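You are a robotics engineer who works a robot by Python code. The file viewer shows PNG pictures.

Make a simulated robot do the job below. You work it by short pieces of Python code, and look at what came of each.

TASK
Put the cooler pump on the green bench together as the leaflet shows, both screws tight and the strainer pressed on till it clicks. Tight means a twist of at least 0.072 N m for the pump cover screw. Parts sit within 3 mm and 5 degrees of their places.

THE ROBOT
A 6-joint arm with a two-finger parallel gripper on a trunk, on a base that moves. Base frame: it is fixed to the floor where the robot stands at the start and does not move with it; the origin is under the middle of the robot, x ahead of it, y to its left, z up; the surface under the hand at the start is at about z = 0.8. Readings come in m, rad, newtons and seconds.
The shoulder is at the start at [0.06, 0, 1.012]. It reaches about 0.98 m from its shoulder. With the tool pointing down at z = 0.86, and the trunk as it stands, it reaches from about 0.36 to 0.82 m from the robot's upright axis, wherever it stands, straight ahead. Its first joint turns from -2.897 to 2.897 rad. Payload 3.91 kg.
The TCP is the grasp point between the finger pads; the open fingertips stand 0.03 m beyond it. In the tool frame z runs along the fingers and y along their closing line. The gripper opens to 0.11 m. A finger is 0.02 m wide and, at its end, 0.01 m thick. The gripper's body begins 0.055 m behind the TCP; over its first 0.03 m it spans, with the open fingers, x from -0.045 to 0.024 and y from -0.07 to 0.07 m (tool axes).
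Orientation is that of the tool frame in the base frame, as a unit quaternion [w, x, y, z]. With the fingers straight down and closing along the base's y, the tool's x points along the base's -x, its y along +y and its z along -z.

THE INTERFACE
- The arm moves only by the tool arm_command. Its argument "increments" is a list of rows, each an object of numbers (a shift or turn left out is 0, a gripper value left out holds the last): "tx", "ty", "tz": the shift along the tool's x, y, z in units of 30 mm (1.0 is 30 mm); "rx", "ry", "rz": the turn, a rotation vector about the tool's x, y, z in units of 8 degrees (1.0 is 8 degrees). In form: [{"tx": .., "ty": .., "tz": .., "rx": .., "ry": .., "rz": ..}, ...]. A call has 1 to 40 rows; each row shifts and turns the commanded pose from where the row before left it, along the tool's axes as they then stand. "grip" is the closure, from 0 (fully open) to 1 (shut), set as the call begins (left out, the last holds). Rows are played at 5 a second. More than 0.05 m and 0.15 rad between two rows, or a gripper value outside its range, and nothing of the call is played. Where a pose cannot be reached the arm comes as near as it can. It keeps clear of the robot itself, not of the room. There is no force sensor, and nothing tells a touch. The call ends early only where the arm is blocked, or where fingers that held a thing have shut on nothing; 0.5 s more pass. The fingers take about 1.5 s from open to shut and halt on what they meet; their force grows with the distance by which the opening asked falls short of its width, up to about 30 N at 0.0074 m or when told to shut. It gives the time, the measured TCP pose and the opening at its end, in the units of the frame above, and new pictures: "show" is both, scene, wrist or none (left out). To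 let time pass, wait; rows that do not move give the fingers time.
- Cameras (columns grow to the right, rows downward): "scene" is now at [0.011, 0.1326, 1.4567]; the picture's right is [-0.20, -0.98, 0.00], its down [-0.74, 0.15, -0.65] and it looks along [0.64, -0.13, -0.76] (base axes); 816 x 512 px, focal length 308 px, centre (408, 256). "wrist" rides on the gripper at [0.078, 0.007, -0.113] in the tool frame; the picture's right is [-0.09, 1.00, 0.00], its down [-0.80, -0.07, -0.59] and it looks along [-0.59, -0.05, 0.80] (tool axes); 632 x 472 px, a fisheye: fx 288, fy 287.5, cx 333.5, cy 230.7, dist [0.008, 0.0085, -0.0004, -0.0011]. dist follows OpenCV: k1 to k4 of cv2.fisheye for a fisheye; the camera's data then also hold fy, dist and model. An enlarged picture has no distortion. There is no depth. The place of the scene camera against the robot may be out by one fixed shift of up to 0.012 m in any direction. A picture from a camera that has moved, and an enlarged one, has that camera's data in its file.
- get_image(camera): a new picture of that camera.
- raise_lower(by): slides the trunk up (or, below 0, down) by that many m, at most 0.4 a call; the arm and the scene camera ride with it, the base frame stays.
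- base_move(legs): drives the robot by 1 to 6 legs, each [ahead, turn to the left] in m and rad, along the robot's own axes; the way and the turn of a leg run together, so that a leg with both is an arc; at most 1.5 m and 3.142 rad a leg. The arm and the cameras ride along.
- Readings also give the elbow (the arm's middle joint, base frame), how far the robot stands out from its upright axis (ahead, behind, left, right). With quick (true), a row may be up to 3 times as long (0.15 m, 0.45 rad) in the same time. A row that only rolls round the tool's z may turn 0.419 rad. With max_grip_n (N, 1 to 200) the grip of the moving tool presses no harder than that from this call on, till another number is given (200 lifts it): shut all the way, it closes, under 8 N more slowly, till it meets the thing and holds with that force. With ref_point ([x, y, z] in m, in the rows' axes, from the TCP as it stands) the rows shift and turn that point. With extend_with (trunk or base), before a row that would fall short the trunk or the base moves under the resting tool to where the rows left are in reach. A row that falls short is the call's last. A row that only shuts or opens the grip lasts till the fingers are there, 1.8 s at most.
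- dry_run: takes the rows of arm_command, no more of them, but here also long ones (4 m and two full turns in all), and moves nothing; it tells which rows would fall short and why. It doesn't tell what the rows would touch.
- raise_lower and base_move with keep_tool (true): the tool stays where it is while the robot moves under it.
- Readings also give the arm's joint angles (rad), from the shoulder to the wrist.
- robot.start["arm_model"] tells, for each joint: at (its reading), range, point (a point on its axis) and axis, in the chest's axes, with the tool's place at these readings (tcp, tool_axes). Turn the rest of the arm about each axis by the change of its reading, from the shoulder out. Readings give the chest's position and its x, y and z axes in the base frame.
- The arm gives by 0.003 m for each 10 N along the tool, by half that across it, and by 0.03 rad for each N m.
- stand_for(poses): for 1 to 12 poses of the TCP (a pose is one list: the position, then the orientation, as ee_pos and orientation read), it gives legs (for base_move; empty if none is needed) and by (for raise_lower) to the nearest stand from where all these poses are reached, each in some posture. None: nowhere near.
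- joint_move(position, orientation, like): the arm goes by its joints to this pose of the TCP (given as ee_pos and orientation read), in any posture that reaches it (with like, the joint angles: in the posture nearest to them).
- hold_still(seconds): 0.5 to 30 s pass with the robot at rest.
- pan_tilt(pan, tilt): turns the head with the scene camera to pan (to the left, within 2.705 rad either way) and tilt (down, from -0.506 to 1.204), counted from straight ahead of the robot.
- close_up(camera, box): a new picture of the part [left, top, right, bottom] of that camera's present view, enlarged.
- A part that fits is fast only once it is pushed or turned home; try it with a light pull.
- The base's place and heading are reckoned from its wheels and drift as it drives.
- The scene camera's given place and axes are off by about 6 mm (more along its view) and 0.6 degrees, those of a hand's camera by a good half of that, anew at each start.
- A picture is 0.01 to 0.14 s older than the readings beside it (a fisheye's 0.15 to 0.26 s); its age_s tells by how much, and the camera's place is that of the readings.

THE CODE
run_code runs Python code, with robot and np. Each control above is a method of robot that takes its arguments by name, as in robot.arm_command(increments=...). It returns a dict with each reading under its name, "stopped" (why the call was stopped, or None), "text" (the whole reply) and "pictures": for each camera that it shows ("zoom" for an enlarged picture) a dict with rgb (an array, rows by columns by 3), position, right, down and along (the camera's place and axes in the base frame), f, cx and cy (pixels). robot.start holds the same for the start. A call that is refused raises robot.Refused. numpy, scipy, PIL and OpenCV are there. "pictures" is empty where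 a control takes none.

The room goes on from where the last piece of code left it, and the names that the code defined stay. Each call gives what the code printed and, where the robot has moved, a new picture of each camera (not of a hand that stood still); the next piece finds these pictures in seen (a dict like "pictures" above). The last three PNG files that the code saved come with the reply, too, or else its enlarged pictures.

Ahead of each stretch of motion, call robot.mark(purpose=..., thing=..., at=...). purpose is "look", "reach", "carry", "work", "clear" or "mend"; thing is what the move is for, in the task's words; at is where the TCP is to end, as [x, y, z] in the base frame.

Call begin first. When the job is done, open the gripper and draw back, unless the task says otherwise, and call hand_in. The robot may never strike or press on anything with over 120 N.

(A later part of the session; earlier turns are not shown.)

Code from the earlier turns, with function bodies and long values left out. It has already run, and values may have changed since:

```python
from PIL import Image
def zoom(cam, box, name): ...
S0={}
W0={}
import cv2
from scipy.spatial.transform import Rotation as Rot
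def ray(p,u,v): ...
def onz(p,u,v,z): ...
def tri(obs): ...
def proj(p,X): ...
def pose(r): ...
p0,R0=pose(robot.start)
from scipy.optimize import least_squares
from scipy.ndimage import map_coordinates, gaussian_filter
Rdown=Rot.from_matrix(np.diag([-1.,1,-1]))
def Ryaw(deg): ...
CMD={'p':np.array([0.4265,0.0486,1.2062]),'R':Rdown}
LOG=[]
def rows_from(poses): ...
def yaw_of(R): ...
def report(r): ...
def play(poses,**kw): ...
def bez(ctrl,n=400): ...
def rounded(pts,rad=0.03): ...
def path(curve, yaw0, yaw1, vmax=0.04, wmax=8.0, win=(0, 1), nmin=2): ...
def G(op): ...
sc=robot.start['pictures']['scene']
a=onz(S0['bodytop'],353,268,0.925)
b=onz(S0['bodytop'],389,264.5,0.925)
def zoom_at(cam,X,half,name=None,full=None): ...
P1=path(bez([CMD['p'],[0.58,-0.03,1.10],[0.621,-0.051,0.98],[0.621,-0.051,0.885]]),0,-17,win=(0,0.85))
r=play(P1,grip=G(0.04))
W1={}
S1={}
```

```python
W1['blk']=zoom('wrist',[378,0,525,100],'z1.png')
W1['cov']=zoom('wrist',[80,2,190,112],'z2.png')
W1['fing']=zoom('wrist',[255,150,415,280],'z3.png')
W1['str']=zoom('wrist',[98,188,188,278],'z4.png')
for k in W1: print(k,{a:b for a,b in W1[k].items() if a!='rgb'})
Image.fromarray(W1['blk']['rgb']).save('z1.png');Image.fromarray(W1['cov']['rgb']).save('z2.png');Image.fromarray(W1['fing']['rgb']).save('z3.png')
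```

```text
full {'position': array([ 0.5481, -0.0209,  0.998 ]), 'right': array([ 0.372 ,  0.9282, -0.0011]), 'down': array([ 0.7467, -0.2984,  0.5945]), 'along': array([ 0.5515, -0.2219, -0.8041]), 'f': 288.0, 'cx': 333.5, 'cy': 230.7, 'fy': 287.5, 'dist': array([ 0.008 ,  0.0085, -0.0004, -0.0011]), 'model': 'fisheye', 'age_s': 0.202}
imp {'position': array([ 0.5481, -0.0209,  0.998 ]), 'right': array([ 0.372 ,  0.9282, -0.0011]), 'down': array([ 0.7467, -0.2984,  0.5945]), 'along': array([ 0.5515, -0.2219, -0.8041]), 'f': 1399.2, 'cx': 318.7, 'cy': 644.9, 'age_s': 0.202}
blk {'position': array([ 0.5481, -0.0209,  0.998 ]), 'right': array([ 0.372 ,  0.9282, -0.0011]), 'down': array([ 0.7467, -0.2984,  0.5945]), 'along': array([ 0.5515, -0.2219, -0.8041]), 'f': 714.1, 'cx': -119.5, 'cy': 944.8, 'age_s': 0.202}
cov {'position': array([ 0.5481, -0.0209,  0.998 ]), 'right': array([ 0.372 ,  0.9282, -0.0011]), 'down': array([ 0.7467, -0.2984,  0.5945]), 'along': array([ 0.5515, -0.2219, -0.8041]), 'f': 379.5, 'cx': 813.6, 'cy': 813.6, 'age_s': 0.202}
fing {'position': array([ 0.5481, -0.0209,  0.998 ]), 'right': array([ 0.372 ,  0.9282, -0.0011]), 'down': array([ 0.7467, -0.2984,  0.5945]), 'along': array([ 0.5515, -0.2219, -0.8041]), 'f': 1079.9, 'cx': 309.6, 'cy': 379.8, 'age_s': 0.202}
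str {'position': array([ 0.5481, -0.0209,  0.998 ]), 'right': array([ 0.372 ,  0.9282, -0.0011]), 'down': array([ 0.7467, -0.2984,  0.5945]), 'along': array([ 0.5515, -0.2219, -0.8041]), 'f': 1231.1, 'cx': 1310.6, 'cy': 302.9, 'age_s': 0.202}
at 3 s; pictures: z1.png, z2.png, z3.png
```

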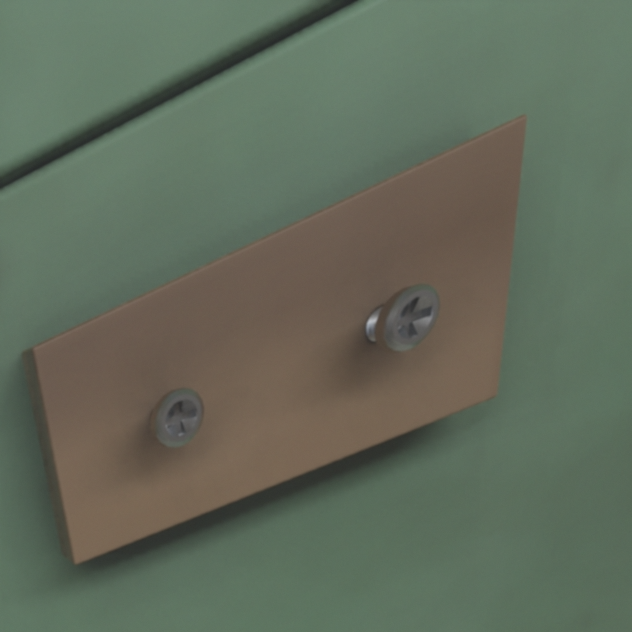

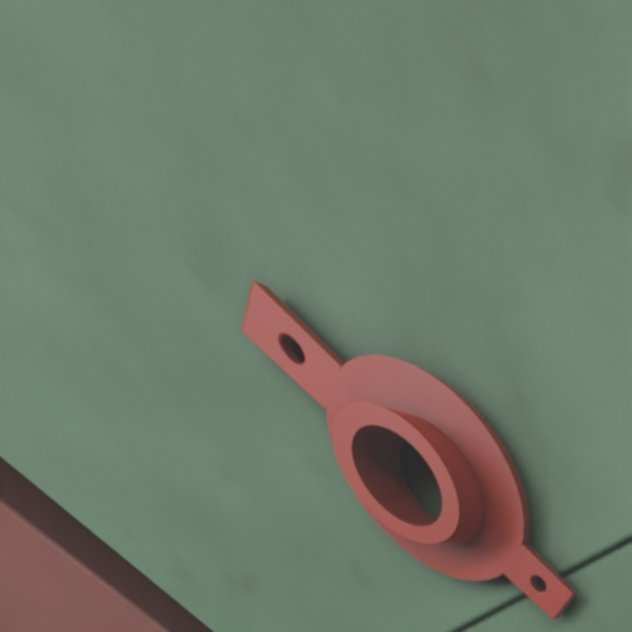

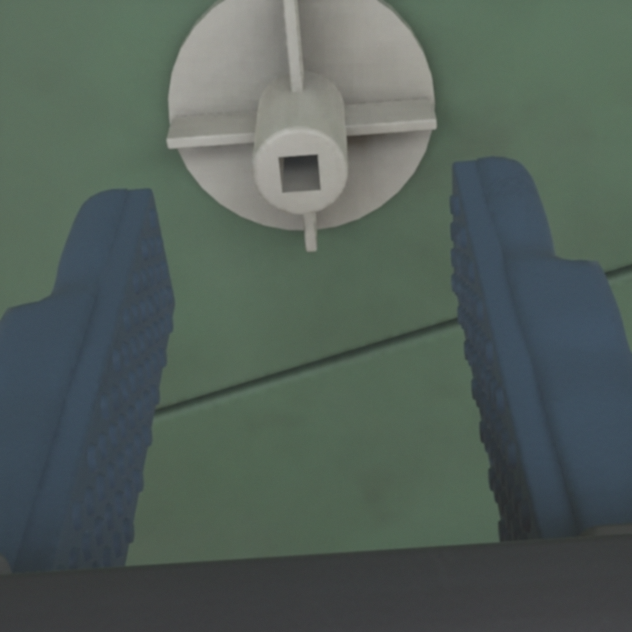

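```python
def camR(p): 
    return Rot.from_matrix(np.stack([p['right'],p['down'],p['along']],1))
ST={}
def station(name,r,w=None,sig_cmd=(0.001,0.005)):
    p,R=pose(r)
    if w is not None and 'WN' in globals(): R=camR(w)*WN[1].inv()
    ST[name]=dict(p=p,R=R,cp=CMD['p'].copy(),cR=CMD['R'],op=r['opening'],sig=sig_cmd,q=r['joint angles'])
for rr,w in ((robot.start,W0['full']),(r,W1['full'])):
    p,R=pose(rr); print(R.inv().apply(w['position']-p),(R.inv()*camR(w)).as_matrix().T.ravel())
p,R=pose(r); pa,Ra=pose(robot.start)
WN=((R.inv().apply(W1['full']['position']-p)+Ra.inv().apply(W0['full']['position']-pa))/2, Rot.concatenate([R.inv()*camR(W1['full']),Ra.inv()*camR(W0['full'])]).mean())
SN=(np.array(sc['position']),camR(sc))
station(1,r,W1['full'])
station(0,robot.start,W0['full']); ST[0]['cp']=np.array([0.4265,0.0486,1.2062]); ST[0]['cR']=Rdown
OBS=[]
def ob(st,cam,pic,**pts):
    for k,v in pts.items():
        OBS.append(dict(st=st,cam=cam,name=k,xy=np.array([(v[0]-pic['cx'])/pic['f'],(v[1]-pic['cy'])/pic['f']]),f=pic['f'],sig=v[2] if len(v)>2 else 1.2))
ob(0,'s',S0['imp'],imp=(594,103),scL=(169.5,312,2),scR=(323,293,2),bNL=(96,408),bNR=(419,369),bFR=(394,257),bFL=(80,294),vL=(504,136),vR=(678,152))
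ob(0,'w',W0['imp'],imp=(138,460),scL=(513,277,2),scR=(381,286,2),bNL=(583,196),bNR=(306,214),bFR=(318,334),bFL=(584,318),vL=(215,449),vR=(71,424),vF=(135,497))
ob(0,'s',S0['cov'],cF=(308.5,311),cN=(421.5,449),cT=(369,357))
ob(0,'w',W0['cov'],cF=(371.5,322.5),cN=(255.5,131),cT=(305,241.5))
ob(0,'s',S0['body'],hL=(238,172.5),fN=(598,392),fF=(596,348),bolt=(570,366))
ob(0,'w',W0['body'],hL=(492,447.5),fN=(47,274),fF=(42,333),bolt=(71,305))
ob(0,'s',S0['drv'],dT=(629,69,2),dH=(208,381,3))
ob(0,'w',W0['drv'],dT=(62,493,2),dH=(450,227,3))
ob(1,'w',W1['imp'],imp=(305.5,377.5),vL=(134.5,339.5),vR=(482,313.5),vF=(321,477))
ob(1,'w',W1['blk'],scL=(415,316,2),scR=(181,417,2),bNL=(526,116,2),bNR=(34,349),bFR=(76,564),bFL=(497,395))
ob(1,'w',W1['cov'],cF=(538.5,583),cN=(292,348.5,2),cT=(399.5,478,2))
# finger corners: F<sx><sy>  p=+, m=-
ob(0,'w',W0['fL'],Fmm=(468,300,3),Fpm=(414,144,2))
ob(0,'w',W0['fR'],Fmp=(116,312,3),Fpp=(137,152,2))
ob(1,'w',W1['imp'],Fpm=(113,398,2),Fpp=(504,364,2))
ob(1,'w',W1['fing'],Fmm=(174,297,4))
ob(0,'s',S0['fing'],Fpp=(173,467,2),Fpm=(630,416,2),Fmm=(609,371,3))
ob(1,'s',S1['imp'],Fpp=(336,260,2),Fpm=(466,269.5,2),imp=(402.5,296),scL=(65,464,2),scR=(188,449,2))
TOOLPT={}
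def BA(verbose=True):
    sts=list(ST); names=sorted({o['name'] for o in OBS if o['name'][0]!='F'})
    names=[n for n in names if len({(o['st'] if o['cam']=='w' else 's') for o in OBS if o['name']==n})>=2]
    obs=[o for o in OBS if o['name'][0]=='F' or o['name'] in names]
    def unpack(x):
        W=(WN[0]+x[0:3],(WN[1]*Rot.from_rotvec(x[3:6])).as_matrix());S=(SN[0]+x[6:9],(SN[1]*Rot.from_rotvec(x[9:12])).as_matrix())
        T={s:(ST[s]['p']+x[15+6*i:18+6*i],(Rot.from_rotvec(x[18+6*i:21+6*i])*ST[s]['R']).as_matrix()) for i,s in enumerate(sts)}
        k=15+6*len(sts);P={n:x[k+3*i:k+3*i+3] for i,n in enumerate(names)}
        return W,S,x[12:15],T,P
    def cam(o,W,S,T):
        if o['cam']=='s': return S
        p,R=T[o['st']];return p+R@W[0],R@W[1]
    x0=np.zeros(15+6*len(sts)+3*len(names));W,S,F,T,P=unpack(x0)
    for i,n in enumerate(names):
        A=np.zeros((3,3));b=np.zeros(3)
        for o in obs:
            if o['name']==n:
                c,R=cam(o,W,S,T);d=R@np.r_[o['xy'],1];d/=np.linalg.norm(d);M=np.eye(3)-np.outer(d,d);A+=M;b+=M@c
        k=15+6*len(sts)+3*i;x0[k:k+3]=np.linalg.solve(A,b)
    def res(x,only=False):
        W,S,F,T,P=unpack(x);out=[]
        for o in obs:
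            c,R=cam(o,W,S,T);n=o['name']
            if n[0]=='F':
                sx=1 if n[1]=='p' else -1;sy=1 if n[2]=='p' else -1;p,Rt=T[o['st']]
                X=p+Rt@np.array([sx*(0.01+F[0]),sy*(ST[o['st']]['op']/2+F[1]),0.03+F[2]])
            else: X=P[n]
            v=R.T@(X-c);out.append((v[:2]/v[2]-o['xy'])*o['f']/o['sig'])
        if only: return out
        out+= [x[0:3]/0.003,x[3:6]/0.005,x[6:9]/0.008,x[9:12]/0.009,x[12:15]/np.array([0.0005,0.002,0.0005])]
        for i,s in enumerate(sts):
            out+=[x[15+6*i:18+6*i]/0.0007,x[18+6*i:21+6*i]/0.0015,(T[s][0]-ST[s]['cp'])/ST[s]['sig'][0],(Rot.from_matrix(T[s][1])*ST[s]['cR'].inv()).as_rotvec()/ST[s]['sig'][1]]
        return np.concatenate(out)
    sol=least_squares(res,x0,x_scale=0.001,loss='soft_l1',f_scale=2)
    global CW,CS,CF,CT,CP
    CW,CS,CF,CT,CP=unpack(sol.x);sd=np.sqrt(np.diag(np.linalg.inv(sol.jac.T@sol.jac)))
    if verbose:
        print('cost',sol.cost,'n',len(sol.fun)-len(x0))
        print('wrist',(sol.x[:6]*1000).round(1),(sd[:6]*1000).round(1));print('scene',(sol.x[6:12]*1000).round(1),(sd[6:12]*1000).round(1));print('fing',(CF*1000).round(2))
        for s in sts: print('st',s,'vs read',((CT[s][0]-ST[s]['p'])*1000).round(1),'vs cmd',((CT[s][0]-ST[s]['cp'])*1000).round(1),((Rot.from_matrix(CT[s][1])*ST[s]['cR'].inv()).as_rotvec()*1000).round(1))
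        k=15+6*len(sts)
        for i,n in enumerate(names): print(n,CP[n],(sd[k+3*i:k+3*i+3]*1000).round(1))
        for o,e in zip(obs,res(sol.x,True)):
            if np.abs(e).max()>2: print('  big',o['st'],o['cam'],o['name'],(e*o['sig']).round(1))
def fix(pic,st=None):
    q=dict(pic)
    if st is None: c,R=CS
    elif isinstance(st,str) and st=='tool': c,R=CW
    else:
        p,Rt=CT[st] if not isinstance(st,tuple) else st;c,R=p+Rt@CW[0],Rt@CW[1]
    q['position']=c;q['right'],q['down'],q['along']=R.T
    return q
BA()
print('imp in tool',CT[1][1].T@(CP['imp']-CT[1][0]))
```

```text
[ 0.0794  0.0063 -0.1117] [-0.0886  0.9961  0.0027 -0.8    -0.0696 -0.596  -0.5934 -0.055   0.803 ]
[ 0.0782  0.0068 -0.1117] [-0.0898  0.996   0.0006 -0.7997 -0.0717 -0.596  -0.5936 -0.0541  0.8029]
cost 1108.9857436954119 n 85
wrist [-1.8  1.8  4.2 -6.4 -6.2  4.2] [0.5 0.4 0.8 2.5 2.3 1.9]
scene [ 8.  -5.5  0.9 -2.5  2.  -6.4] [2.1 1.6 1.7 2.5 2.2 2.5]
fing [-0.39  0.9  -0.09]
st 1 vs read [ 0.  -0.2 -0.4] vs cmd [-0.2  1.   0.7] [1.  2.  4.5]
st 0 vs read [-0.3 -0.3 -0.4] vs cmd [0.7 0.  1. ] [0.7 1.  0.3]
bFL [0.5931 0.0922 0.8163] [0.8 0.7 1.2]
bFR [0.5911 0.0091 0.8157] [0.8 0.6 1.3]
bNL [0.554  0.0932 0.8161] [0.8 0.7 1.2]
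bNR [0.5519 0.0102 0.8154] [0.7 0.6 1.2]
bolt [0.5653 0.1857 0.8092] [1.5 0.9 2.3]
cF [ 0.5225 -0.134   0.809 ] [0.8 0.8 1.4]
cN [ 0.4439 -0.1567  0.8087] [0.8 0.8 1.3]
cT [ 0.4833 -0.1455  0.8226] [0.8 0.8 1.3]
dH [0.5387 0.5947 0.8326] [2.4 3.3 3.4]
dT [0.6924 0.4854 0.8086] [3.3 2.9 3.8]
fF [0.577  0.176  0.8047] [1.5 0.9 2.3]
fN [0.5541 0.1766 0.8047] [1.4 0.9 2.2]
hL [0.5686 0.282  0.9343] [1.4 1.2 1.8]
imp [ 0.6222 -0.052   0.8309] [0.9 0.7 1.5]
scL [0.5727 0.071  0.8271] [0.8 0.7 1.2]
scR [0.5718 0.0312 0.8269] [0.8 0.7 1.3]
vF [ 0.643  -0.0584  0.8185] [ 5.6  2.3 10.2]
vL [ 0.6109 -0.0703  0.8273] [1.1 1.  2.1]
vR [ 0.6241 -0.0476  0.8108] [ 7.6 12.5  5.5]
  big 0 s vL [165.2  -3. ]
  big 0 s vR [-105.1    0.5]
  big 0 w vL [-138.9  -20.7]
  big 0 w vR [88.4  9.2]
  big 1 w vL [ 5.5 -0.4]
  big 1 w vR [-140.    -0.3]
imp in tool [-0.0021 -0.0016  0.0548]
at 3 s; pictures: none, as the robot has not moved
```

```python
for o in OBS:
    if o['st']==1 and o['cam']=='w' and o['name'] in('vL','vR'): o['name']={'vL':'vR','vR':'vL'}[o['name']]
BA()
for n in ('imp','vL','vR','vF'): print(n,'in tool',CT[1][1].T@(CP[n]-CT[1][0]))
w=fix(W1['imp'],1);z=CP['imp'][2]
c=[onz(w,u,v,z) for u,v in ((278,356),(329,352),(333,398.5),(282.5,402.5))]
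for i in range(4):
    d=c[(i+1)%4]-c[i];print(np.linalg.norm(d),np.degrees(np.arctan2(d[1],d[0])))
d=CP['vL']-CP['vR'];print(np.linalg.norm(d),np.degrees(np.arctan2(d[1],d[0])))
print('hub dia',np.linalg.norm(onz(w,245,372,z-.001)-onz(w,368,372,z-.001)))
s=fix(S0['imp'])
def height(pic,u,v,xy):
    o,d=ray(pic,u,v);t=(np.array(xy[:2])-o[:2])@d[:2]/(d[:2]@d[:2]);return (o+t*d)[2]
print('table by block',height(s,97.5,441,CP['bNL']),height(s,419,403,CP['bNR']))
```

```text
cost 15.23707303326179 n 85
wrist [-1.8  1.7  4.1 -6.3 -5.5  4.2] [0.5 0.4 0.8 2.5 2.3 1.9]
scene [ 8.4 -5.3  1.2 -3.2  2.2 -5.6] [2.1 1.6 1.7 2.5 2.1 2.4]
fing [-0.38  0.93 -0.09]
st 1 vs read [-0.  -0.1 -0.4] vs cmd [-0.2  1.1  0.7] [1.2 1.6 4.8]
st 0 vs read [-0.3 -0.3 -0.4] vs cmd [0.7 0.  1. ] [ 0.4  1.4 -0. ]
bFL [0.593  0.0923 0.8163] [0.8 0.7 1.2]
bFR [0.5911 0.0092 0.8154] [0.8 0.6 1.3]
bNL [0.5538 0.0933 0.8161] [0.8 0.7 1.2]
bNR [0.5519 0.0103 0.8152] [0.7 0.6 1.2]
bolt [0.5651 0.1858 0.8094] [1.4 0.9 2.3]
cF [ 0.5225 -0.134   0.8086] [0.8 0.8 1.3]
cN [ 0.4438 -0.1567  0.8083] [0.8 0.8 1.3]
cT [ 0.4832 -0.1455  0.8223] [0.8 0.8 1.3]
dH [0.5383 0.5942 0.8335] [2.4 3.3 3.4]
dT [0.6917 0.4849 0.8095] [3.3 2.8 3.7]
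fF [0.5768 0.1761 0.8048] [1.5 0.9 2.3]
fN [0.5538 0.1767 0.8049] [1.3 0.9 2.2]
hL [0.5683 0.2819 0.9347] [1.4 1.2 1.8]
imp [ 0.6226 -0.0521  0.8301] [0.9 0.7 1.5]
scL [0.5726 0.0711 0.827 ] [0.8 0.7 1.2]
scR [0.5717 0.0313 0.8267] [0.8 0.7 1.3]
vF [ 0.645  -0.0592  0.8147] [ 5.6  2.3 10.2]
vL [ 0.6297 -0.0294  0.8147] [0.9 0.7 1.6]
vR [ 0.6156 -0.0749  0.814 ] [0.9 0.7 1.5]
imp in tool [-0.0024 -0.0016  0.0556]
vL in tool [-0.0028  0.0222  0.071 ]
vR in tool [-0.0024 -0.0255  0.0716]
vF in tool [-0.026  -0.0019  0.0709]
0.006465085842399746 72.69793022481215
0.006494668932210305 -17.42228188483519
0.0065432234698258995 -107.13956704123395
0.006513858578691982 161.8909800271268
0.04763385704839667 72.85163672902017
hub dia 0.015752307806763777
table by block 0.8030189423327281 0.8015766959866083
at 3 s; pictures: none, as the robot has not moved
```

```python
def line(target,yaw1=None,vmax=0.02,nmin=2,wmax=8.0,**kw):
    y0=CMD.get('yaw',yaw_of(CMD['R'])); y1=y0 if yaw1 is None else yaw1
    r=play(path(np.array([CMD['p'],target]),y0,y1,vmax=vmax,nmin=nmin,wmax=wmax),**kw);CMD['yaw']=y1;return r
def go(curve,yaw1=None,vmax=0.04,win=(0,1),wmax=8.0,**kw):
    y0=CMD.get('yaw',yaw_of(CMD['R'])); y1=y0 if yaw1 is None else yaw1
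    r=play(path(np.array(curve),y0,y1,vmax=vmax,win=win,wmax=wmax),**kw);CMD['yaw']=y1;return r
def grip(g,**kw): return play([(CMD['p'],CMD['R'])],grip=g,**kw)
CMD['yaw']=-17.
tgt=CMD['p']+CT[1][1]@np.array([-0.0024,-0.0016,0.0376])
robot.mark(purpose='reach',thing='impeller',at=tgt.round(4).tolist())
r=line(tgt,vmax=0.015)
r=grip(1.0,max_grip_n=15)
W2={};S2={}
W2['full']=robot.get_image(camera='wrist')['pictures']['wrist']
station(2,r,W2['full'])
W2['imp']=zoom('wrist',[278,130,388,240],'z1.png')
W2['blk']=zoom_at('wrist',[0.572,0.051,0.816],80,'z2.png')
S2['imp']=zoom_at('scene',[0.622,-0.051,0.83],25,'z3.png')
```

```text
t 4.4 stopped None pos [ 0.6227 -0.0523  0.8466] err mm [-0.1  0.9 -0.8] rot err mrad [0.3 2.  5.6] open 0.0407 q [0.094, 0.693, 0.0, 1.695, -0.002, 0.754, 0.201] chest [0.0001, -0.0001, 1.012]
t 6.1 stopped None pos [ 0.623  -0.0537  0.8483] err mm [ 0.2 -0.5  0.9] rot err mrad [-1.7  2.3  5.6] open 0.0148 q [0.094, 0.693, 0.0, 1.693, -0.002, 0.756, 0.201] chest [0.0001, -0.0001, 1.012]
at 6 s; pictures: scene, wrist, z1.png, z2.png, z3.png
```

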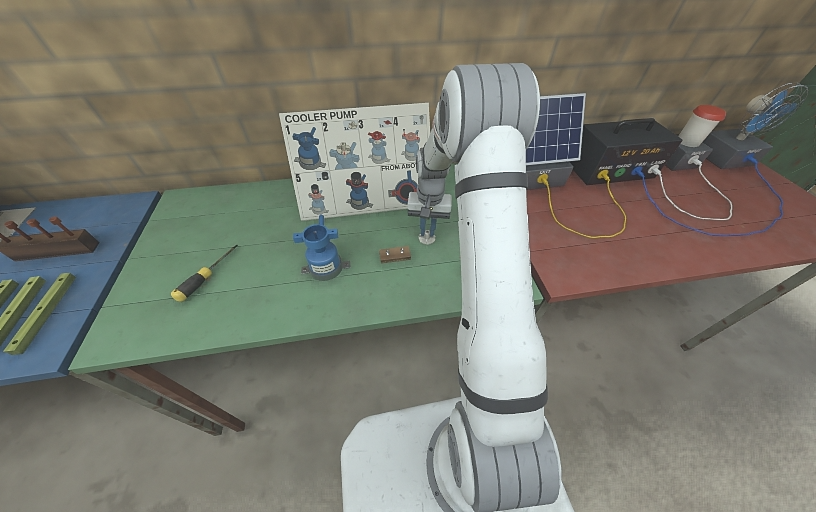

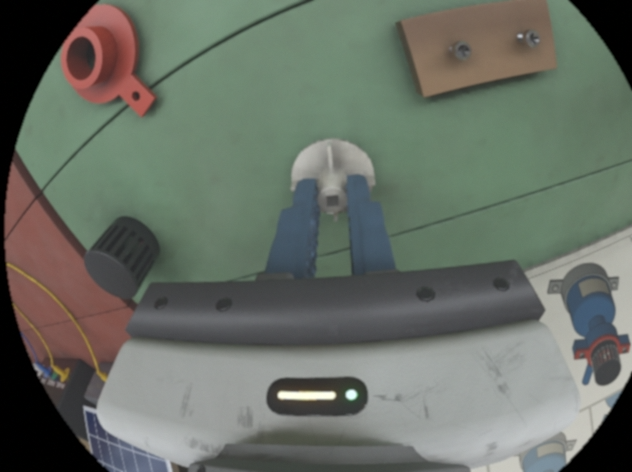

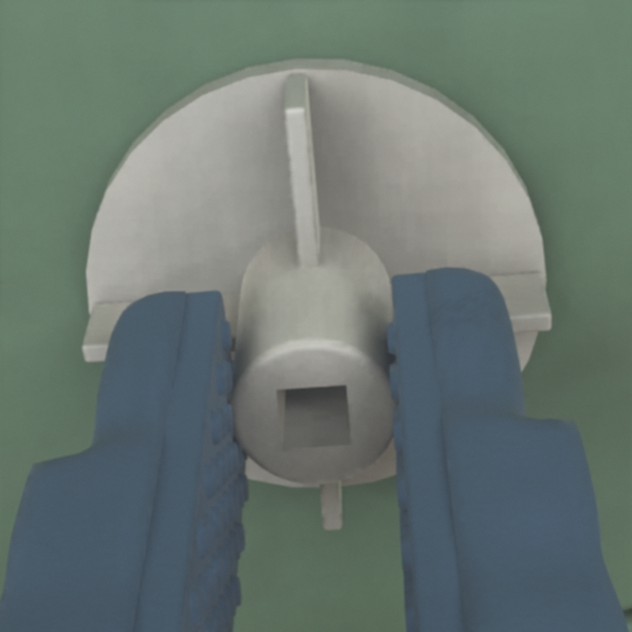

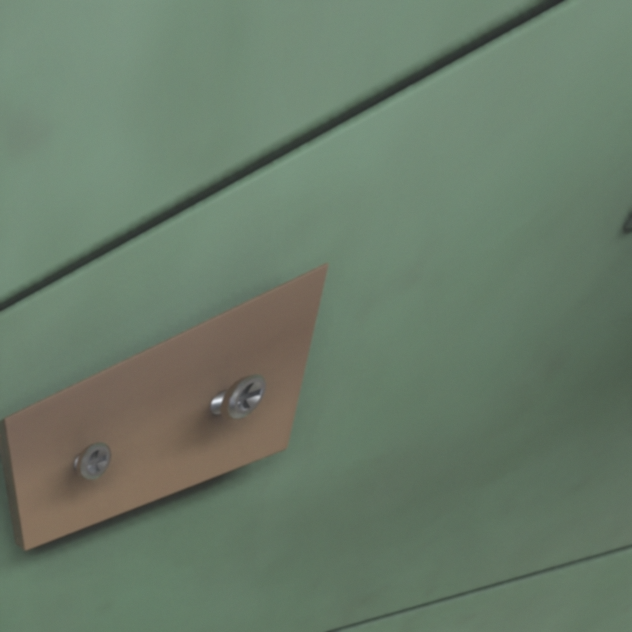

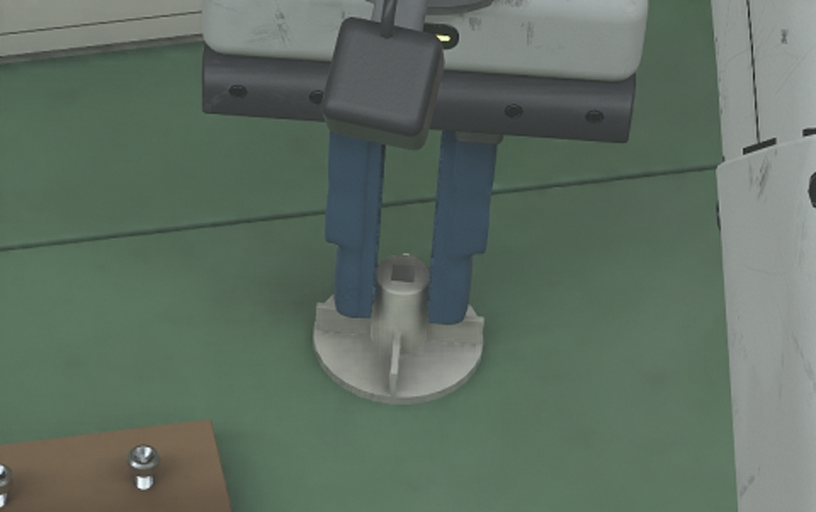

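```python
ob(2,'w',W2['blk'],scL=(248,395,2),scR=(96.5,461,2),bNL=(327,264,2),bNR=(5,421),bFR=(25,550),bFL=(288,447))
ob(2,'w',W2['imp'],Fpm=(221,291,2),Fpp=(392,277,2))
ob(2,'s',S2['imp'],Fpp=(372,318,3),Fpm=(429,321,3),scR=(143.5,456,2),imp2=(402.5,273))
ob(2,'w',W2['imp'],imp2=(314,418))
BA(False)
print('imp in tool',CT[2][1].T@(CP['imp']-CT[2][0]),CT[2][1].T@(CP['imp2']-CT[2][0]))
HC=CP['hL']+np.array([-0.001,-0.041,0]);print(HC)
tgt=np.array([HC[0],HC[1],HC[2]+0.046+0.03])
robot.mark(purpose='carry',thing='impeller',at=[float(HC[0]),float(HC[1]),0.96])
p=CMD['p']
r=go(bez([p,p+[0,0,0.17],tgt+[0,-0.03,0.09],tgt]),-1.7,win=(0.1,0.9))
W3={};S3={}
W3['full']=robot.get_image(camera='wrist')['pictures']['wrist']
station(3,r,W3['full'])
W3['imp']=zoom('wrist',[278,130,388,240],'z1.png')
W3['body']=zoom_at('wrist',HC,85,'z2.png')
S3['body']=zoom_at('scene',HC+[0,0,0.02],25,'z3.png')
```

```text
imp in tool [0.0008 0.0003 0.0196] [0.001  0.0001 0.0193]
[0.5671 0.2408 0.9339]
t 9.3 stopped None pos [0.5671 0.24   1.0089] err mm [-0.  -0.8 -1. ] rot err mrad [ 2.  -0.  -0.3] open 0.0148 q [-0.442, 0.471, 0.0, 1.58, 0.002, 1.091, 0.475] chest [0.0001, -0.0001, 1.012]
at 9 s; pictures: scene, wrist, z1.png, z2.png, z3.png
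```

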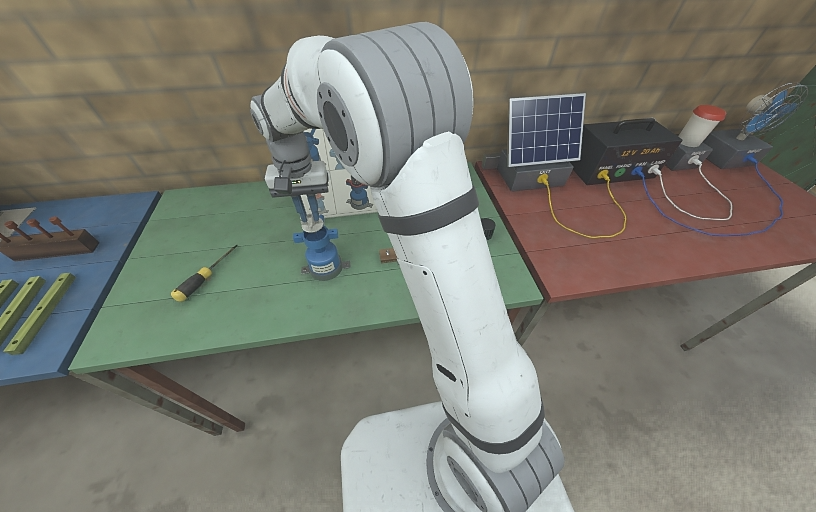

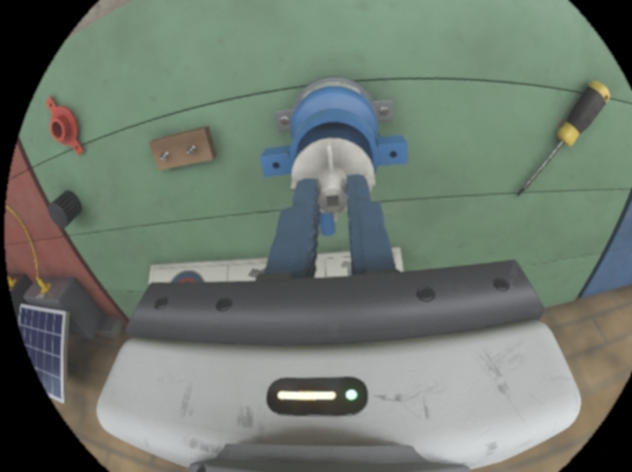

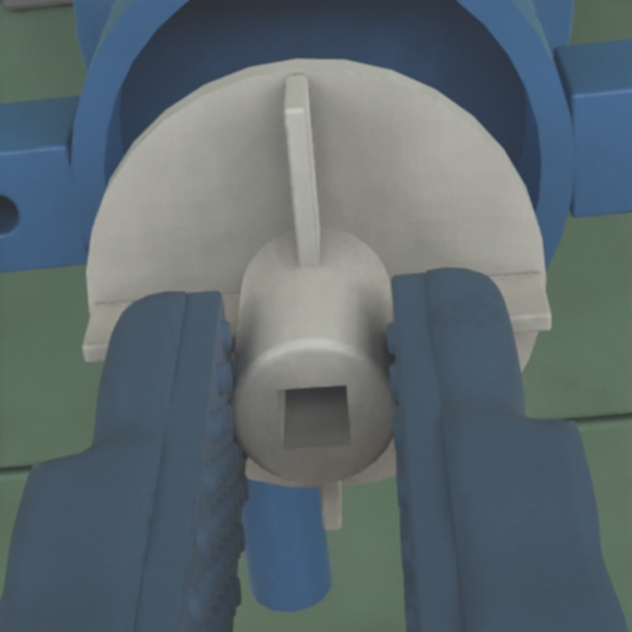

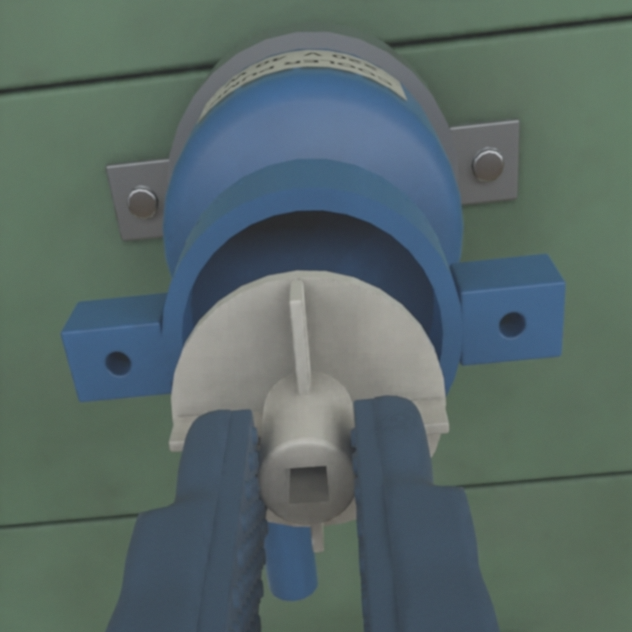

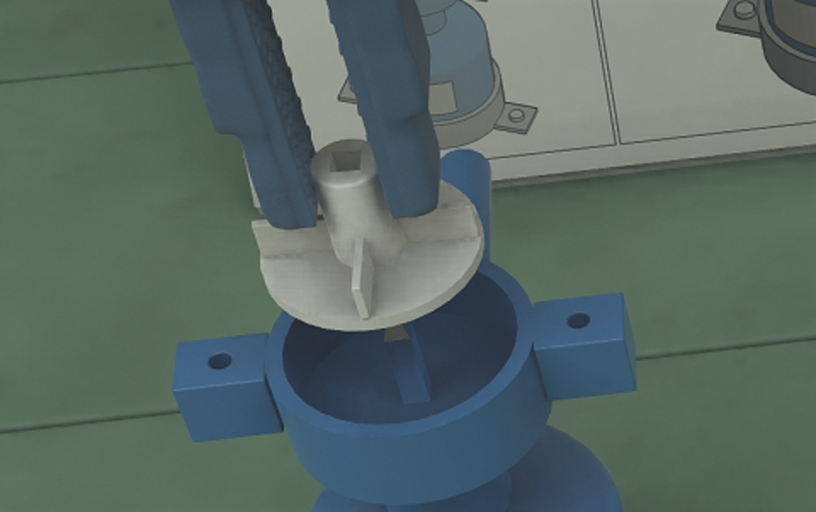

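```python
def ell(pic,u,v,r0,r1,ch=None,sign=1,ang=(0,360)):
    # fit an ellipse to the strongest radial edge (sign=1: dark inside)
    im=pic['rgb'].astype(float);g=gaussian_filter(im.mean(2) if ch is None else im@np.array(ch,float),1.0)
    rs=np.arange(r0,r1,0.2);pts=[]
    for a in np.radians(np.arange(ang[0],ang[1],5)):
        pr=map_coordinates(g,[v+rs*np.sin(a),u+rs*np.cos(a)],order=3,mode='nearest');k=np.argmax(sign*np.gradient(pr))
        pts.append((u+rs[k]*np.cos(a),v+rs[k]*np.sin(a)))
    pts=np.array(pts,np.float32)
    for it in range(3):
        (cx,cy),(A,B),t=cv2.fitEllipse(pts);t=np.radians(t);d=(pts-[cx,cy])@np.array([[np.cos(t),-np.sin(t)],[np.sin(t),np.cos(t)]])
        e=np.abs(np.hypot(d[:,0]/A*2,d[:,1]/B*2)-1);pts=pts[e<=max(np.percentile(e,88),0.01)]
    return (round(cx+0.0,2),round(cy+0.0,2)),(round(A,1),round(B,1))
e=[ell(W3['body'],512,324,7,19),ell(W3['body'],118,363,7,19),ell(S3['body'],219,361,4,17),ell(S3['body'],578.5,320.5,4,17),ell(S0['bodytop'],116.5,297,7,23),ell(S0['bodytop'],630,238,7,23)]
print(e)
ob(3,'w',W3['body'],hL=e[0][0]+(0.7,),hR=e[1][0]+(0.7,),fN=(107,166),fF=(122.5,240),bolt=(141.5,203.5),boltL=(488.5,166),gN=(519,121.5),gF=(518,198.5),eLN=(564.5,282.5),eLF=(561,355),eRN=(62,332),eRF=(79,401))
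ob(3,'s',S3['body'],hL=e[2][0]+(0.7,),hR=e[3][0]+(0.7,),eLN=(173.5,389),eLF=(177.5,342),eRN=(625,336.5),eRF=(622.5,293),imp3=(345,160.5),v3L=(252,221.5,2),v3R=(472,205,2),Fpp=(315,225,3),Fpm=(393,219,3))
ob(0,'s',S0['body'],boltL=(288,402.5),gN=(263.5,433),gF=(266.5,387.5))
ob(3,'w',W3['imp'],imp3=(314,418),v3L=(551,321.5),v3R=(83,353.5),Fpm=(221,291,2),Fpp=(392,277,2))
W3['blk']=zoom('wrist',[143,110,223,190],'z1.png')
W3['drv']=zoom('wrist',[510,75,620,205],'z2.png')
W3['cov']=zoom('wrist',[35,90,100,160],'z3.png')
BA()
T=lambda st,X: CT[st][1].T@(np.array(X)-CT[st][0])
for n in ('imp3','v3L','v3R','hL','hR'): print(n,T(3,CP[n]))
print('mid holes',(CP['hL']+CP['hR'])/2,'mid ears',(CP['eLN']+CP['eLF']+CP['eRN']+CP['eRF'])/4,'imp',CP['imp3'],(CP['v3L']+CP['v3R'])/2)
```

```text
[((511.92, 324.16), (23.8, 27.5)), ((117.75, 362.95), (22.7, 26.2)), ((219.63, 361.0), (15.4, 23.9)), ((578.11, 320.37), (15.2, 23.0)), ((116.25, 296.5), (22.2, 34.7)), ((629.33, 238.16), (22.8, 32.7))]
cost 27.845430970283772 n 149
wrist [-2.1  2.   4.2 -5.  -7.5  2.7] [0.4 0.3 0.6 2.2 1.9 1.6]
scene [ 9.2 -5.1  1.9 -5.7  3.3 -6.9] [1.5 1.4 1.4 2.1 1.8 1.9]
fing [-0.4   0.87 -0.09]
st 1 vs read [-0.3 -0.5 -1.2] vs cmd [-0.5  0.7 -0.1] [1.  1.4 5.3]
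st 0 vs read [-0.4 -0.1 -0.6] vs cmd [0.6 0.2 0.8] [1.1 1.5 0.4]
st 2 vs read [0.2 0.5 0. ] vs cmd [ 0.4 -0.1  0.9] [1.8 1.1 3.9]
st 3 vs read [0.2 0.1 0.9] vs cmd [ 0.1 -0.7 -0.1] [ 1.2  1.4 -1.1]
bFL [0.5926 0.0919 0.815 ] [0.6 0.5 0.9]
bFR [0.5908 0.0088 0.8141] [0.6 0.4 1.1]
bNL [0.5534 0.0929 0.8146] [0.5 0.5 0.9]
bNR [0.5516 0.0098 0.8138] [0.5 0.4 0.9]
bolt [0.5654 0.1858 0.8068] [0.8 0.6 1.4]
boltL [0.5679 0.2954 0.8071] [1.  0.7 1.7]
cF [ 0.5221 -0.1348  0.8076] [0.6 0.7 1.2]
cN [ 0.4434 -0.1575  0.8076] [0.6 0.7 1.1]
cT [ 0.4828 -0.1462  0.8214] [0.6 0.7 1.1]
dH [0.5376 0.5941 0.8319] [2.1 2.7 3. ]
dT [0.691  0.4848 0.8076] [2.9 2.3 3.3]
eLF [0.5751 0.2914 0.9342] [0.9 0.6 1.3]
eLN [0.56   0.2917 0.934 ] [0.8 0.6 1.2]
eRF [0.5734 0.1894 0.933 ] [0.7 0.5 1. ]
eRN [0.5582 0.1898 0.933 ] [0.7 0.5 1.1]
fF [0.5769 0.176  0.8026] [0.8 0.6 1.4]
fN [0.554  0.1766 0.8024] [0.8 0.5 1.4]
gF [0.5797 0.3049 0.8041] [1.1 0.8 1.8]
gN [0.5571 0.3052 0.8039] [1.  0.8 1.7]
hL [0.5674 0.2816 0.9339] [0.7 0.6 1.1]
hR [0.5658 0.1999 0.9334] [0.6 0.4 0.9]
imp [ 0.6226 -0.0527  0.8284] [0.7 0.5 1.3]
imp2 [ 0.6224 -0.0529  0.8286] [1.1 0.6 1.8]
imp3 [0.5665 0.2402 0.9899] [0.8 0.5 1.1]
scL [0.5723 0.0707 0.8256] [0.6 0.5 1. ]
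scR [0.5714 0.0309 0.8253] [0.5 0.5 1. ]
v3L [0.5671 0.2641 0.975 ] [0.9 0.5 1.4]
v3R [0.5656 0.2161 0.9735] [0.7 0.5 1.2]
vF [ 0.6449 -0.0597  0.8134] [ 5.5  2.3 10. ]
vL [ 0.6297 -0.03    0.813 ] [0.8 0.5 1.4]
vR [ 0.6156 -0.0756  0.8124] [0.7 0.6 1.4]
imp3 [0.0007 0.     0.0198]
v3L [0.0008 0.0239 0.0348]
v3R [ 0.0008 -0.0241  0.0362]
hL [0.0011 0.0413 0.0759]
hR [ 0.0002 -0.0403  0.0763]
mid holes [0.5666 0.2408 0.9336] mid ears [0.5667 0.2406 0.9336] imp [0.5665 0.2402 0.9899] [0.5664 0.2401 0.9743]
at 9 s; pictures: z1.png, z2.png, z3.png
```

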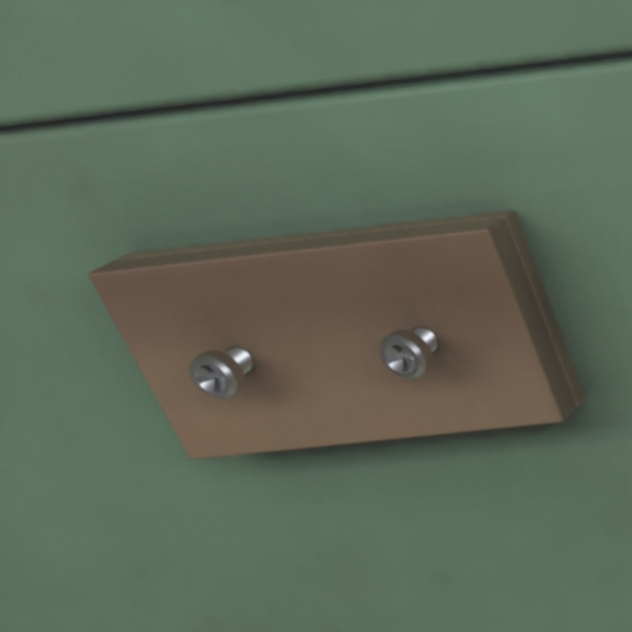

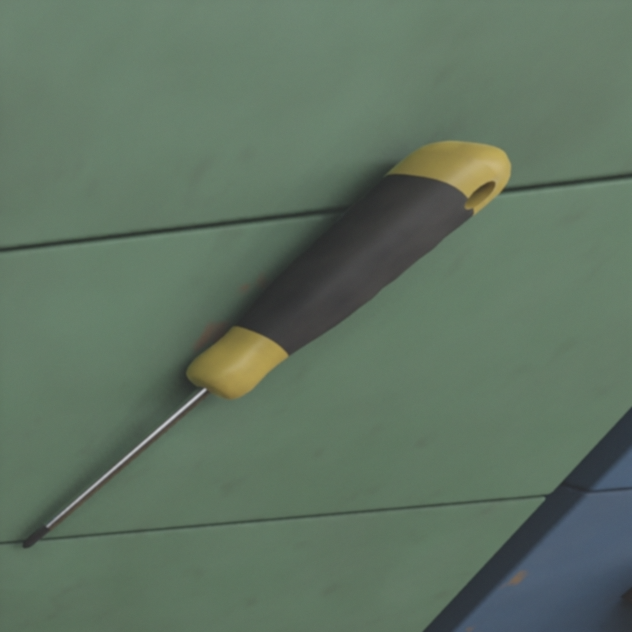

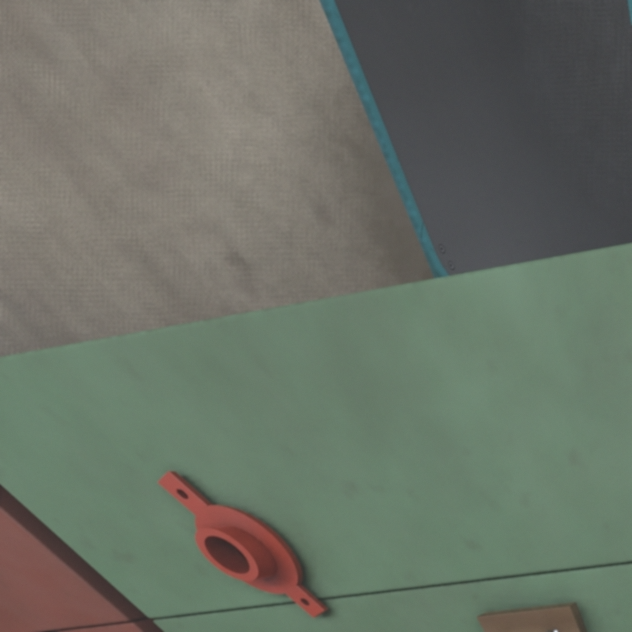

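```python
ob(3,'w',W3['blk'],scL=(401,358,2),scR=(211,378,2),bNL=(488.5,228),bNR=(89,274),bFR=(192,459),bFL=(561.5,422))
ob(3,'w',W3['drv'],dT=(25,546,2),dH=(481,195,3))
ob(3,'w',W3['cov'],cN=(181.5,494),cF=(304,601),cT=(226.5,554.5))
LEVEL=[['bNL','bNR','bFL','bFR'],['hL','hR','eLN','eLF','eRN','eRF'],['fN','fF','gN','gF'],['bolt','boltL'],['cN','cF'],['vL','vR'],['scL','scR']]
import inspect
def BA(verbose=True,show=None):
    sts=list(ST); names=sorted({o['name'] for o in OBS if o['name'][0]!='F'})
    names=[n for n in names if len({(o['st'] if o['cam']=='w' else 's') for o in OBS if o['name']==n})>=2]
    obs=[o for o in OBS if o['name'][0]=='F' or o['name'] in names]
    ns=len(sts);si=np.array([sts.index(o['st']) for o in obs]);isw=np.array([o['cam']=='w' for o in obs]);isF=np.array([o['name'][0]=='F' for o in obs])
    pi=np.array([0 if o['name'][0]=='F' else names.index(o['name']) for o in obs])
    sx=np.array([1 if o['name'][1]=='p' else -1 for o in obs]);sy=np.array([1 if o['name'][-1]=='p' else -1 for o in obs]);op=np.array([ST[o['st']]['op'] for o in obs])
    xy=np.array([o['xy'] for o in obs]);wt=np.array([o['f']/o['sig'] for o in obs])
    Sp=np.array([ST[s]['p'] for s in sts]);SR=Rot.concatenate([ST[s]['R'] for s in sts]);Cp=np.array([ST[s]['cp'] for s in sts]);CR=Rot.concatenate([ST[s]['cR'] for s in sts]);sg=np.array([ST[s]['sig'] for s in sts])
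    def unpack(x):
        W=(WN[0]+x[0:3],(WN[1]*Rot.from_rotvec(x[3:6])).as_matrix());S=(SN[0]+x[6:9],(SN[1]*Rot.from_rotvec(x[9:12])).as_matrix())
        d=x[15:15+6*ns].reshape(ns,6);Tp=Sp+d[:,:3];TR=Rot.from_rotvec(d[:,3:])*SR;M=TR.as_matrix()
        c=np.where(isw[:,None],(Tp+M@W[0])[si],S[0]);R=np.where(isw[:,None,None],(M@W[1])[si],S[1])
        return W,S,x[12:15],d,Tp,TR,M,c,R,x[15+6*ns:].reshape(-1,3)
    x0=np.zeros(15+6*ns+3*len(names));W,S,F,d,Tp,TR,M,c,R,P=unpack(x0)
    for i,n in enumerate(names):
        A=np.zeros((3,3));b=np.zeros(3)
        for j,o in enumerate(obs):
            if o['name']==n:
                dd=R[j]@np.r_[o['xy'],1];dd/=np.linalg.norm(dd);m=np.eye(3)-np.outer(dd,dd);A+=m;b+=m@c[j]
        k=15+6*ns+3*i;x0[k:k+3]=np.linalg.solve(A,b)
    lv=[[names.index(n) for n in g if n in names] for g in LEVEL];lv=[g for g in lv if len(g)>1]
    def res(x,only=False):
        W,S,F,d,Tp,TR,M,c,R,P=unpack(x)
        XF=Tp[si]+np.einsum('nij,nj->ni',M[si],np.stack([sx*(0.01+F[0]),sy*(op/2+F[1]),0*op+0.03+F[2]],1))
        X=np.where(isF[:,None],XF,P[pi]);v=np.einsum('nji,nj->ni',R,X-c);e=(v[:,:2]/v[:,2:]-xy)*wt[:,None]
        if only: return e
        out=[e.ravel(),x[0:3]/0.003,x[3:6]/0.005,x[6:9]/0.008,x[9:12]/0.009,x[12:15]/np.array([0.0005,0.002,0.0005]),(d[:,:3]/0.0007).ravel(),(d[:,3:]/0.0015).ravel(),((Tp-Cp)/sg[:,:1]).ravel(),((TR*CR.inv()).as_rotvec()/sg[:,1:]).ravel()]
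        out+=[(P[g,2]-P[g,2].mean())/0.0001 for g in lv]
        return np.concatenate(out)
    sol=least_squares(res,x0,x_scale=0.001,loss='soft_l1',f_scale=2)
    global CW,CS,CF,CT,CP
    CW,CS,CF,d,Tp,TR,M,c,R,P=unpack(sol.x);CT={s:(Tp[i],M[i]) for i,s in enumerate(sts)};CP={n:P[i] for i,n in enumerate(names)}
    sd=np.sqrt(np.diag(np.linalg.inv(sol.jac.T@sol.jac)))
    print('cost',round(sol.cost,1),'n',len(sol.fun)-len(x0))
    if verbose:
        print('wrist',(sol.x[:6]*1000).round(1),(sd[:6]*1000).round(1));print('scene',(sol.x[6:12]*1000).round(1),(sd[6:12]*1000).round(1));print('fing',(CF*1000).round(2))
    for s in (sts if verbose else sts[-1:]): print('st',s,'vs read',((CT[s][0]-ST[s]['p'])*1000).round(1),'vs cmd',((CT[s][0]-ST[s]['cp'])*1000).round(1),((Rot.from_matrix(CT[s][1])*ST[s]['cR'].inv()).as_rotvec()*1000).round(1))
    k=15+6*ns
    for i,n in enumerate(names):
        if (verbose and show is None) or (show and n in show): print(n,CP[n],(sd[k+3*i:k+3*i+3]*1000).round(1))
    for o,e in zip(obs,res(sol.x,True)):
        if np.abs(e).max()>2: print('  big',o['st'],o['cam'],o['name'],(e*o['sig']).round(1))
BA()
HC=(CP['hL']+CP['hR'])/2
print('mid holes',HC,'mid ears',(CP['eLN']+CP['eLF']+CP['eRN']+CP['eRF'])/4,'imp',CP['imp3'],(CP['v3L']+CP['v3R'])/2)
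yawd=lambda a,b: np.degrees(np.arctan2(*(np.array(a)-b)[[1,0]]))-90
print('yaws',yawd(CP['hL'],CP['hR']),yawd(CP['v3L'],CP['v3R']),yawd(CP['gN'],CP['fN']))
s=fix(S0['bodytop'])
zf=height(s,396.5,355,HC+[-0.003,0,0]);zs=height(s,371,266,HC+[-0.003,0,0]);zt=height(s,367,233,HC+[0.002,0,0])
print('floor',zf,'shoulder',zs,'top',zt, onz(s,396.5,355,zf),onz(s,371,266,zs),onz(s,367,233,zt))
print('shaft yaw',yawd(onz(s,378,357,zf),onz(s,415,353,zf)),yawd(onz(s,353,268,zs),onz(s,389,264.5,zs)))
s=fix(S0['imp']);print('table by block',height(s,97.5,441,CP['bNL']),height(s,419,403,CP['bNR']))
Image.fromarray(S0['bodytop']['rgb'][215:375,310:460]).resize((750,800),Image.BICUBIC).point(lambda v:min(255,int(v*1.8))).save('z1.png')
```

```text
cost 34.5 n 193
wrist [-2.2  2.3  4.3 -4.9 -9.3  2.2] [0.4 0.3 0.6 2.  1.6 1.6]
scene [ 9.7 -4.7  1.9 -5.9  4.1 -8.8] [1.4 1.3 1.4 2.  1.7 1.7]
fing [-0.4   0.85 -0.09]
st 1 vs read [-0.3 -0.6 -1.1] vs cmd [-0.5  0.6 -0. ] [0.5 1.6 5.2]
st 0 vs read [-0.3  0.1 -0.5] vs cmd [0.7 0.4 0.9] [1.3 1.5 1.4]
st 2 vs read [ 0.2  0.3 -0. ] vs cmd [ 0.4 -0.2  0.9] [1.6 1.1 3.8]
st 3 vs read [-0.   0.1  0.7] vs cmd [-0.1 -0.7 -0.3] [ 1.6  1.3 -1.9]
bFL [0.5929 0.0919 0.8143] [0.5 0.4 0.8]
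bFR [0.5909 0.0086 0.8143] [0.5 0.4 0.8]
bNL [0.5535 0.0928 0.8143] [0.5 0.4 0.8]
bNR [0.5516 0.0095 0.8143] [0.5 0.4 0.8]
bolt [0.5652 0.1855 0.8066] [0.7 0.5 1.2]
boltL [0.5679 0.2951 0.8066] [0.8 0.6 1.2]
cF [ 0.5221 -0.1348  0.8082] [0.6 0.6 1. ]
cN [ 0.4435 -0.1576  0.8082] [0.6 0.7 1. ]
cT [ 0.4828 -0.1463  0.8221] [0.6 0.7 1. ]
dH [0.5371 0.5937 0.8308] [1.4 2.  2. ]
dT [0.6911 0.4849 0.8064] [2.4 2.1 2.9]
eLF [0.5754 0.2915 0.9332] [0.6 0.5 0.8]
eLN [0.5602 0.2917 0.9332] [0.6 0.5 0.8]
eRF [0.573  0.1893 0.9332] [0.6 0.4 0.8]
eRN [0.5578 0.1898 0.9332] [0.6 0.5 0.8]
fF [0.5766 0.1757 0.8027] [0.7 0.5 1. ]
fN [0.5537 0.1764 0.8027] [0.6 0.5 1. ]
gF [0.58   0.3048 0.8027] [0.8 0.7 1. ]
gN [0.5573 0.3051 0.8027] [0.8 0.7 1. ]
hL [0.5675 0.2816 0.9332] [0.6 0.5 0.8]
hR [0.5656 0.1999 0.9332] [0.5 0.4 0.8]
imp [ 0.6225 -0.0528  0.8287] [0.7 0.5 1.2]
imp2 [ 0.6221 -0.0529  0.8292] [1.1 0.6 1.7]
imp3 [0.5664 0.2402 0.9896] [0.7 0.5 1. ]
scL [0.5725 0.0707 0.8252] [0.5 0.4 0.8]
scR [0.5716 0.0307 0.8252] [0.5 0.4 0.8]
v3L [0.5672 0.2641 0.9745] [0.9 0.5 1.4]
v3R [0.5655 0.2161 0.9733] [0.7 0.5 1.2]
vF [ 0.6442 -0.0597  0.8148] [5.3 2.3 9.8]
vL [ 0.6297 -0.0302  0.813 ] [0.7 0.4 1.2]
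vR [ 0.6154 -0.0757  0.813 ] [0.7 0.5 1.2]
mid holes [0.5665 0.2407 0.9332] mid ears [0.5666 0.2406 0.9332] imp [0.5664 0.2402 0.9896] [0.5663 0.2401 0.9739]
yaws -1.3239010687189818 -2.0424396473845547 -1.6035112595979228
floor 0.915808320175744 shoulder 0.9365467945064929 top 0.9391617424587247 [0.5635 0.241  0.9158] [0.5635 0.2406 0.9365] [0.5685 0.2407 0.9392]
shaft yaw -1.9093308212872557 -2.6317169988659828
table by block 0.8013829880155762 0.8002462018031133
at 9 s; pictures: z1.png
```

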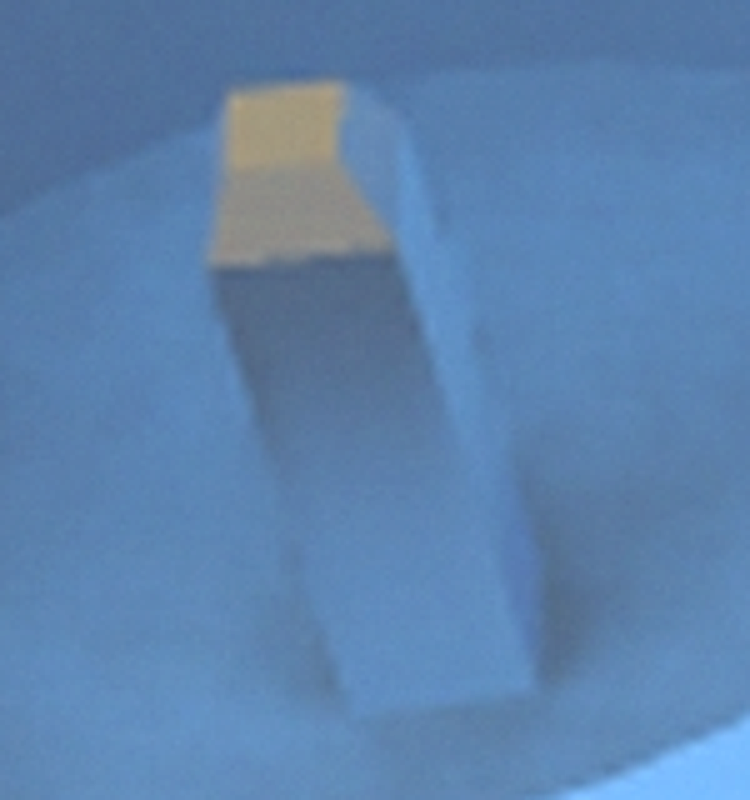

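```python
p=CMD['p'].copy()
d=np.array([0.0001,0.0006,0.9605-CP['imp3'][2]])
r=go(rounded([p,p+[d[0],d[1],-0.012],p+d],0.005),-1.2,vmax=0.008,win=(0,0.5))
W4={};S4={}
W4['full']=robot.get_image(camera='wrist')['pictures']['wrist']
station(4,r,W4['full'])
W4['imp']=zoom('wrist',[278,130,388,240],'z1.png')
W4['body']=zoom_at('wrist',HC,95,'z2.png')
S4['body']=zoom_at('scene',HC+[0,0,0.02],25,'z3.png')
```

```text
t 11.0 stopped None pos [0.5673 0.2416 0.9809] err mm [0.1 0.2 0.1] rot err mrad [-0.  -4.  -3.1] open 0.0148 q [-0.445, 0.499, 0.0, 1.614, -0.002, 1.023, 0.469] chest [0.0003, -0.0002, 1.012]
at 11 s; pictures: scene, wrist, z1.png, z2.png, z3.png
```

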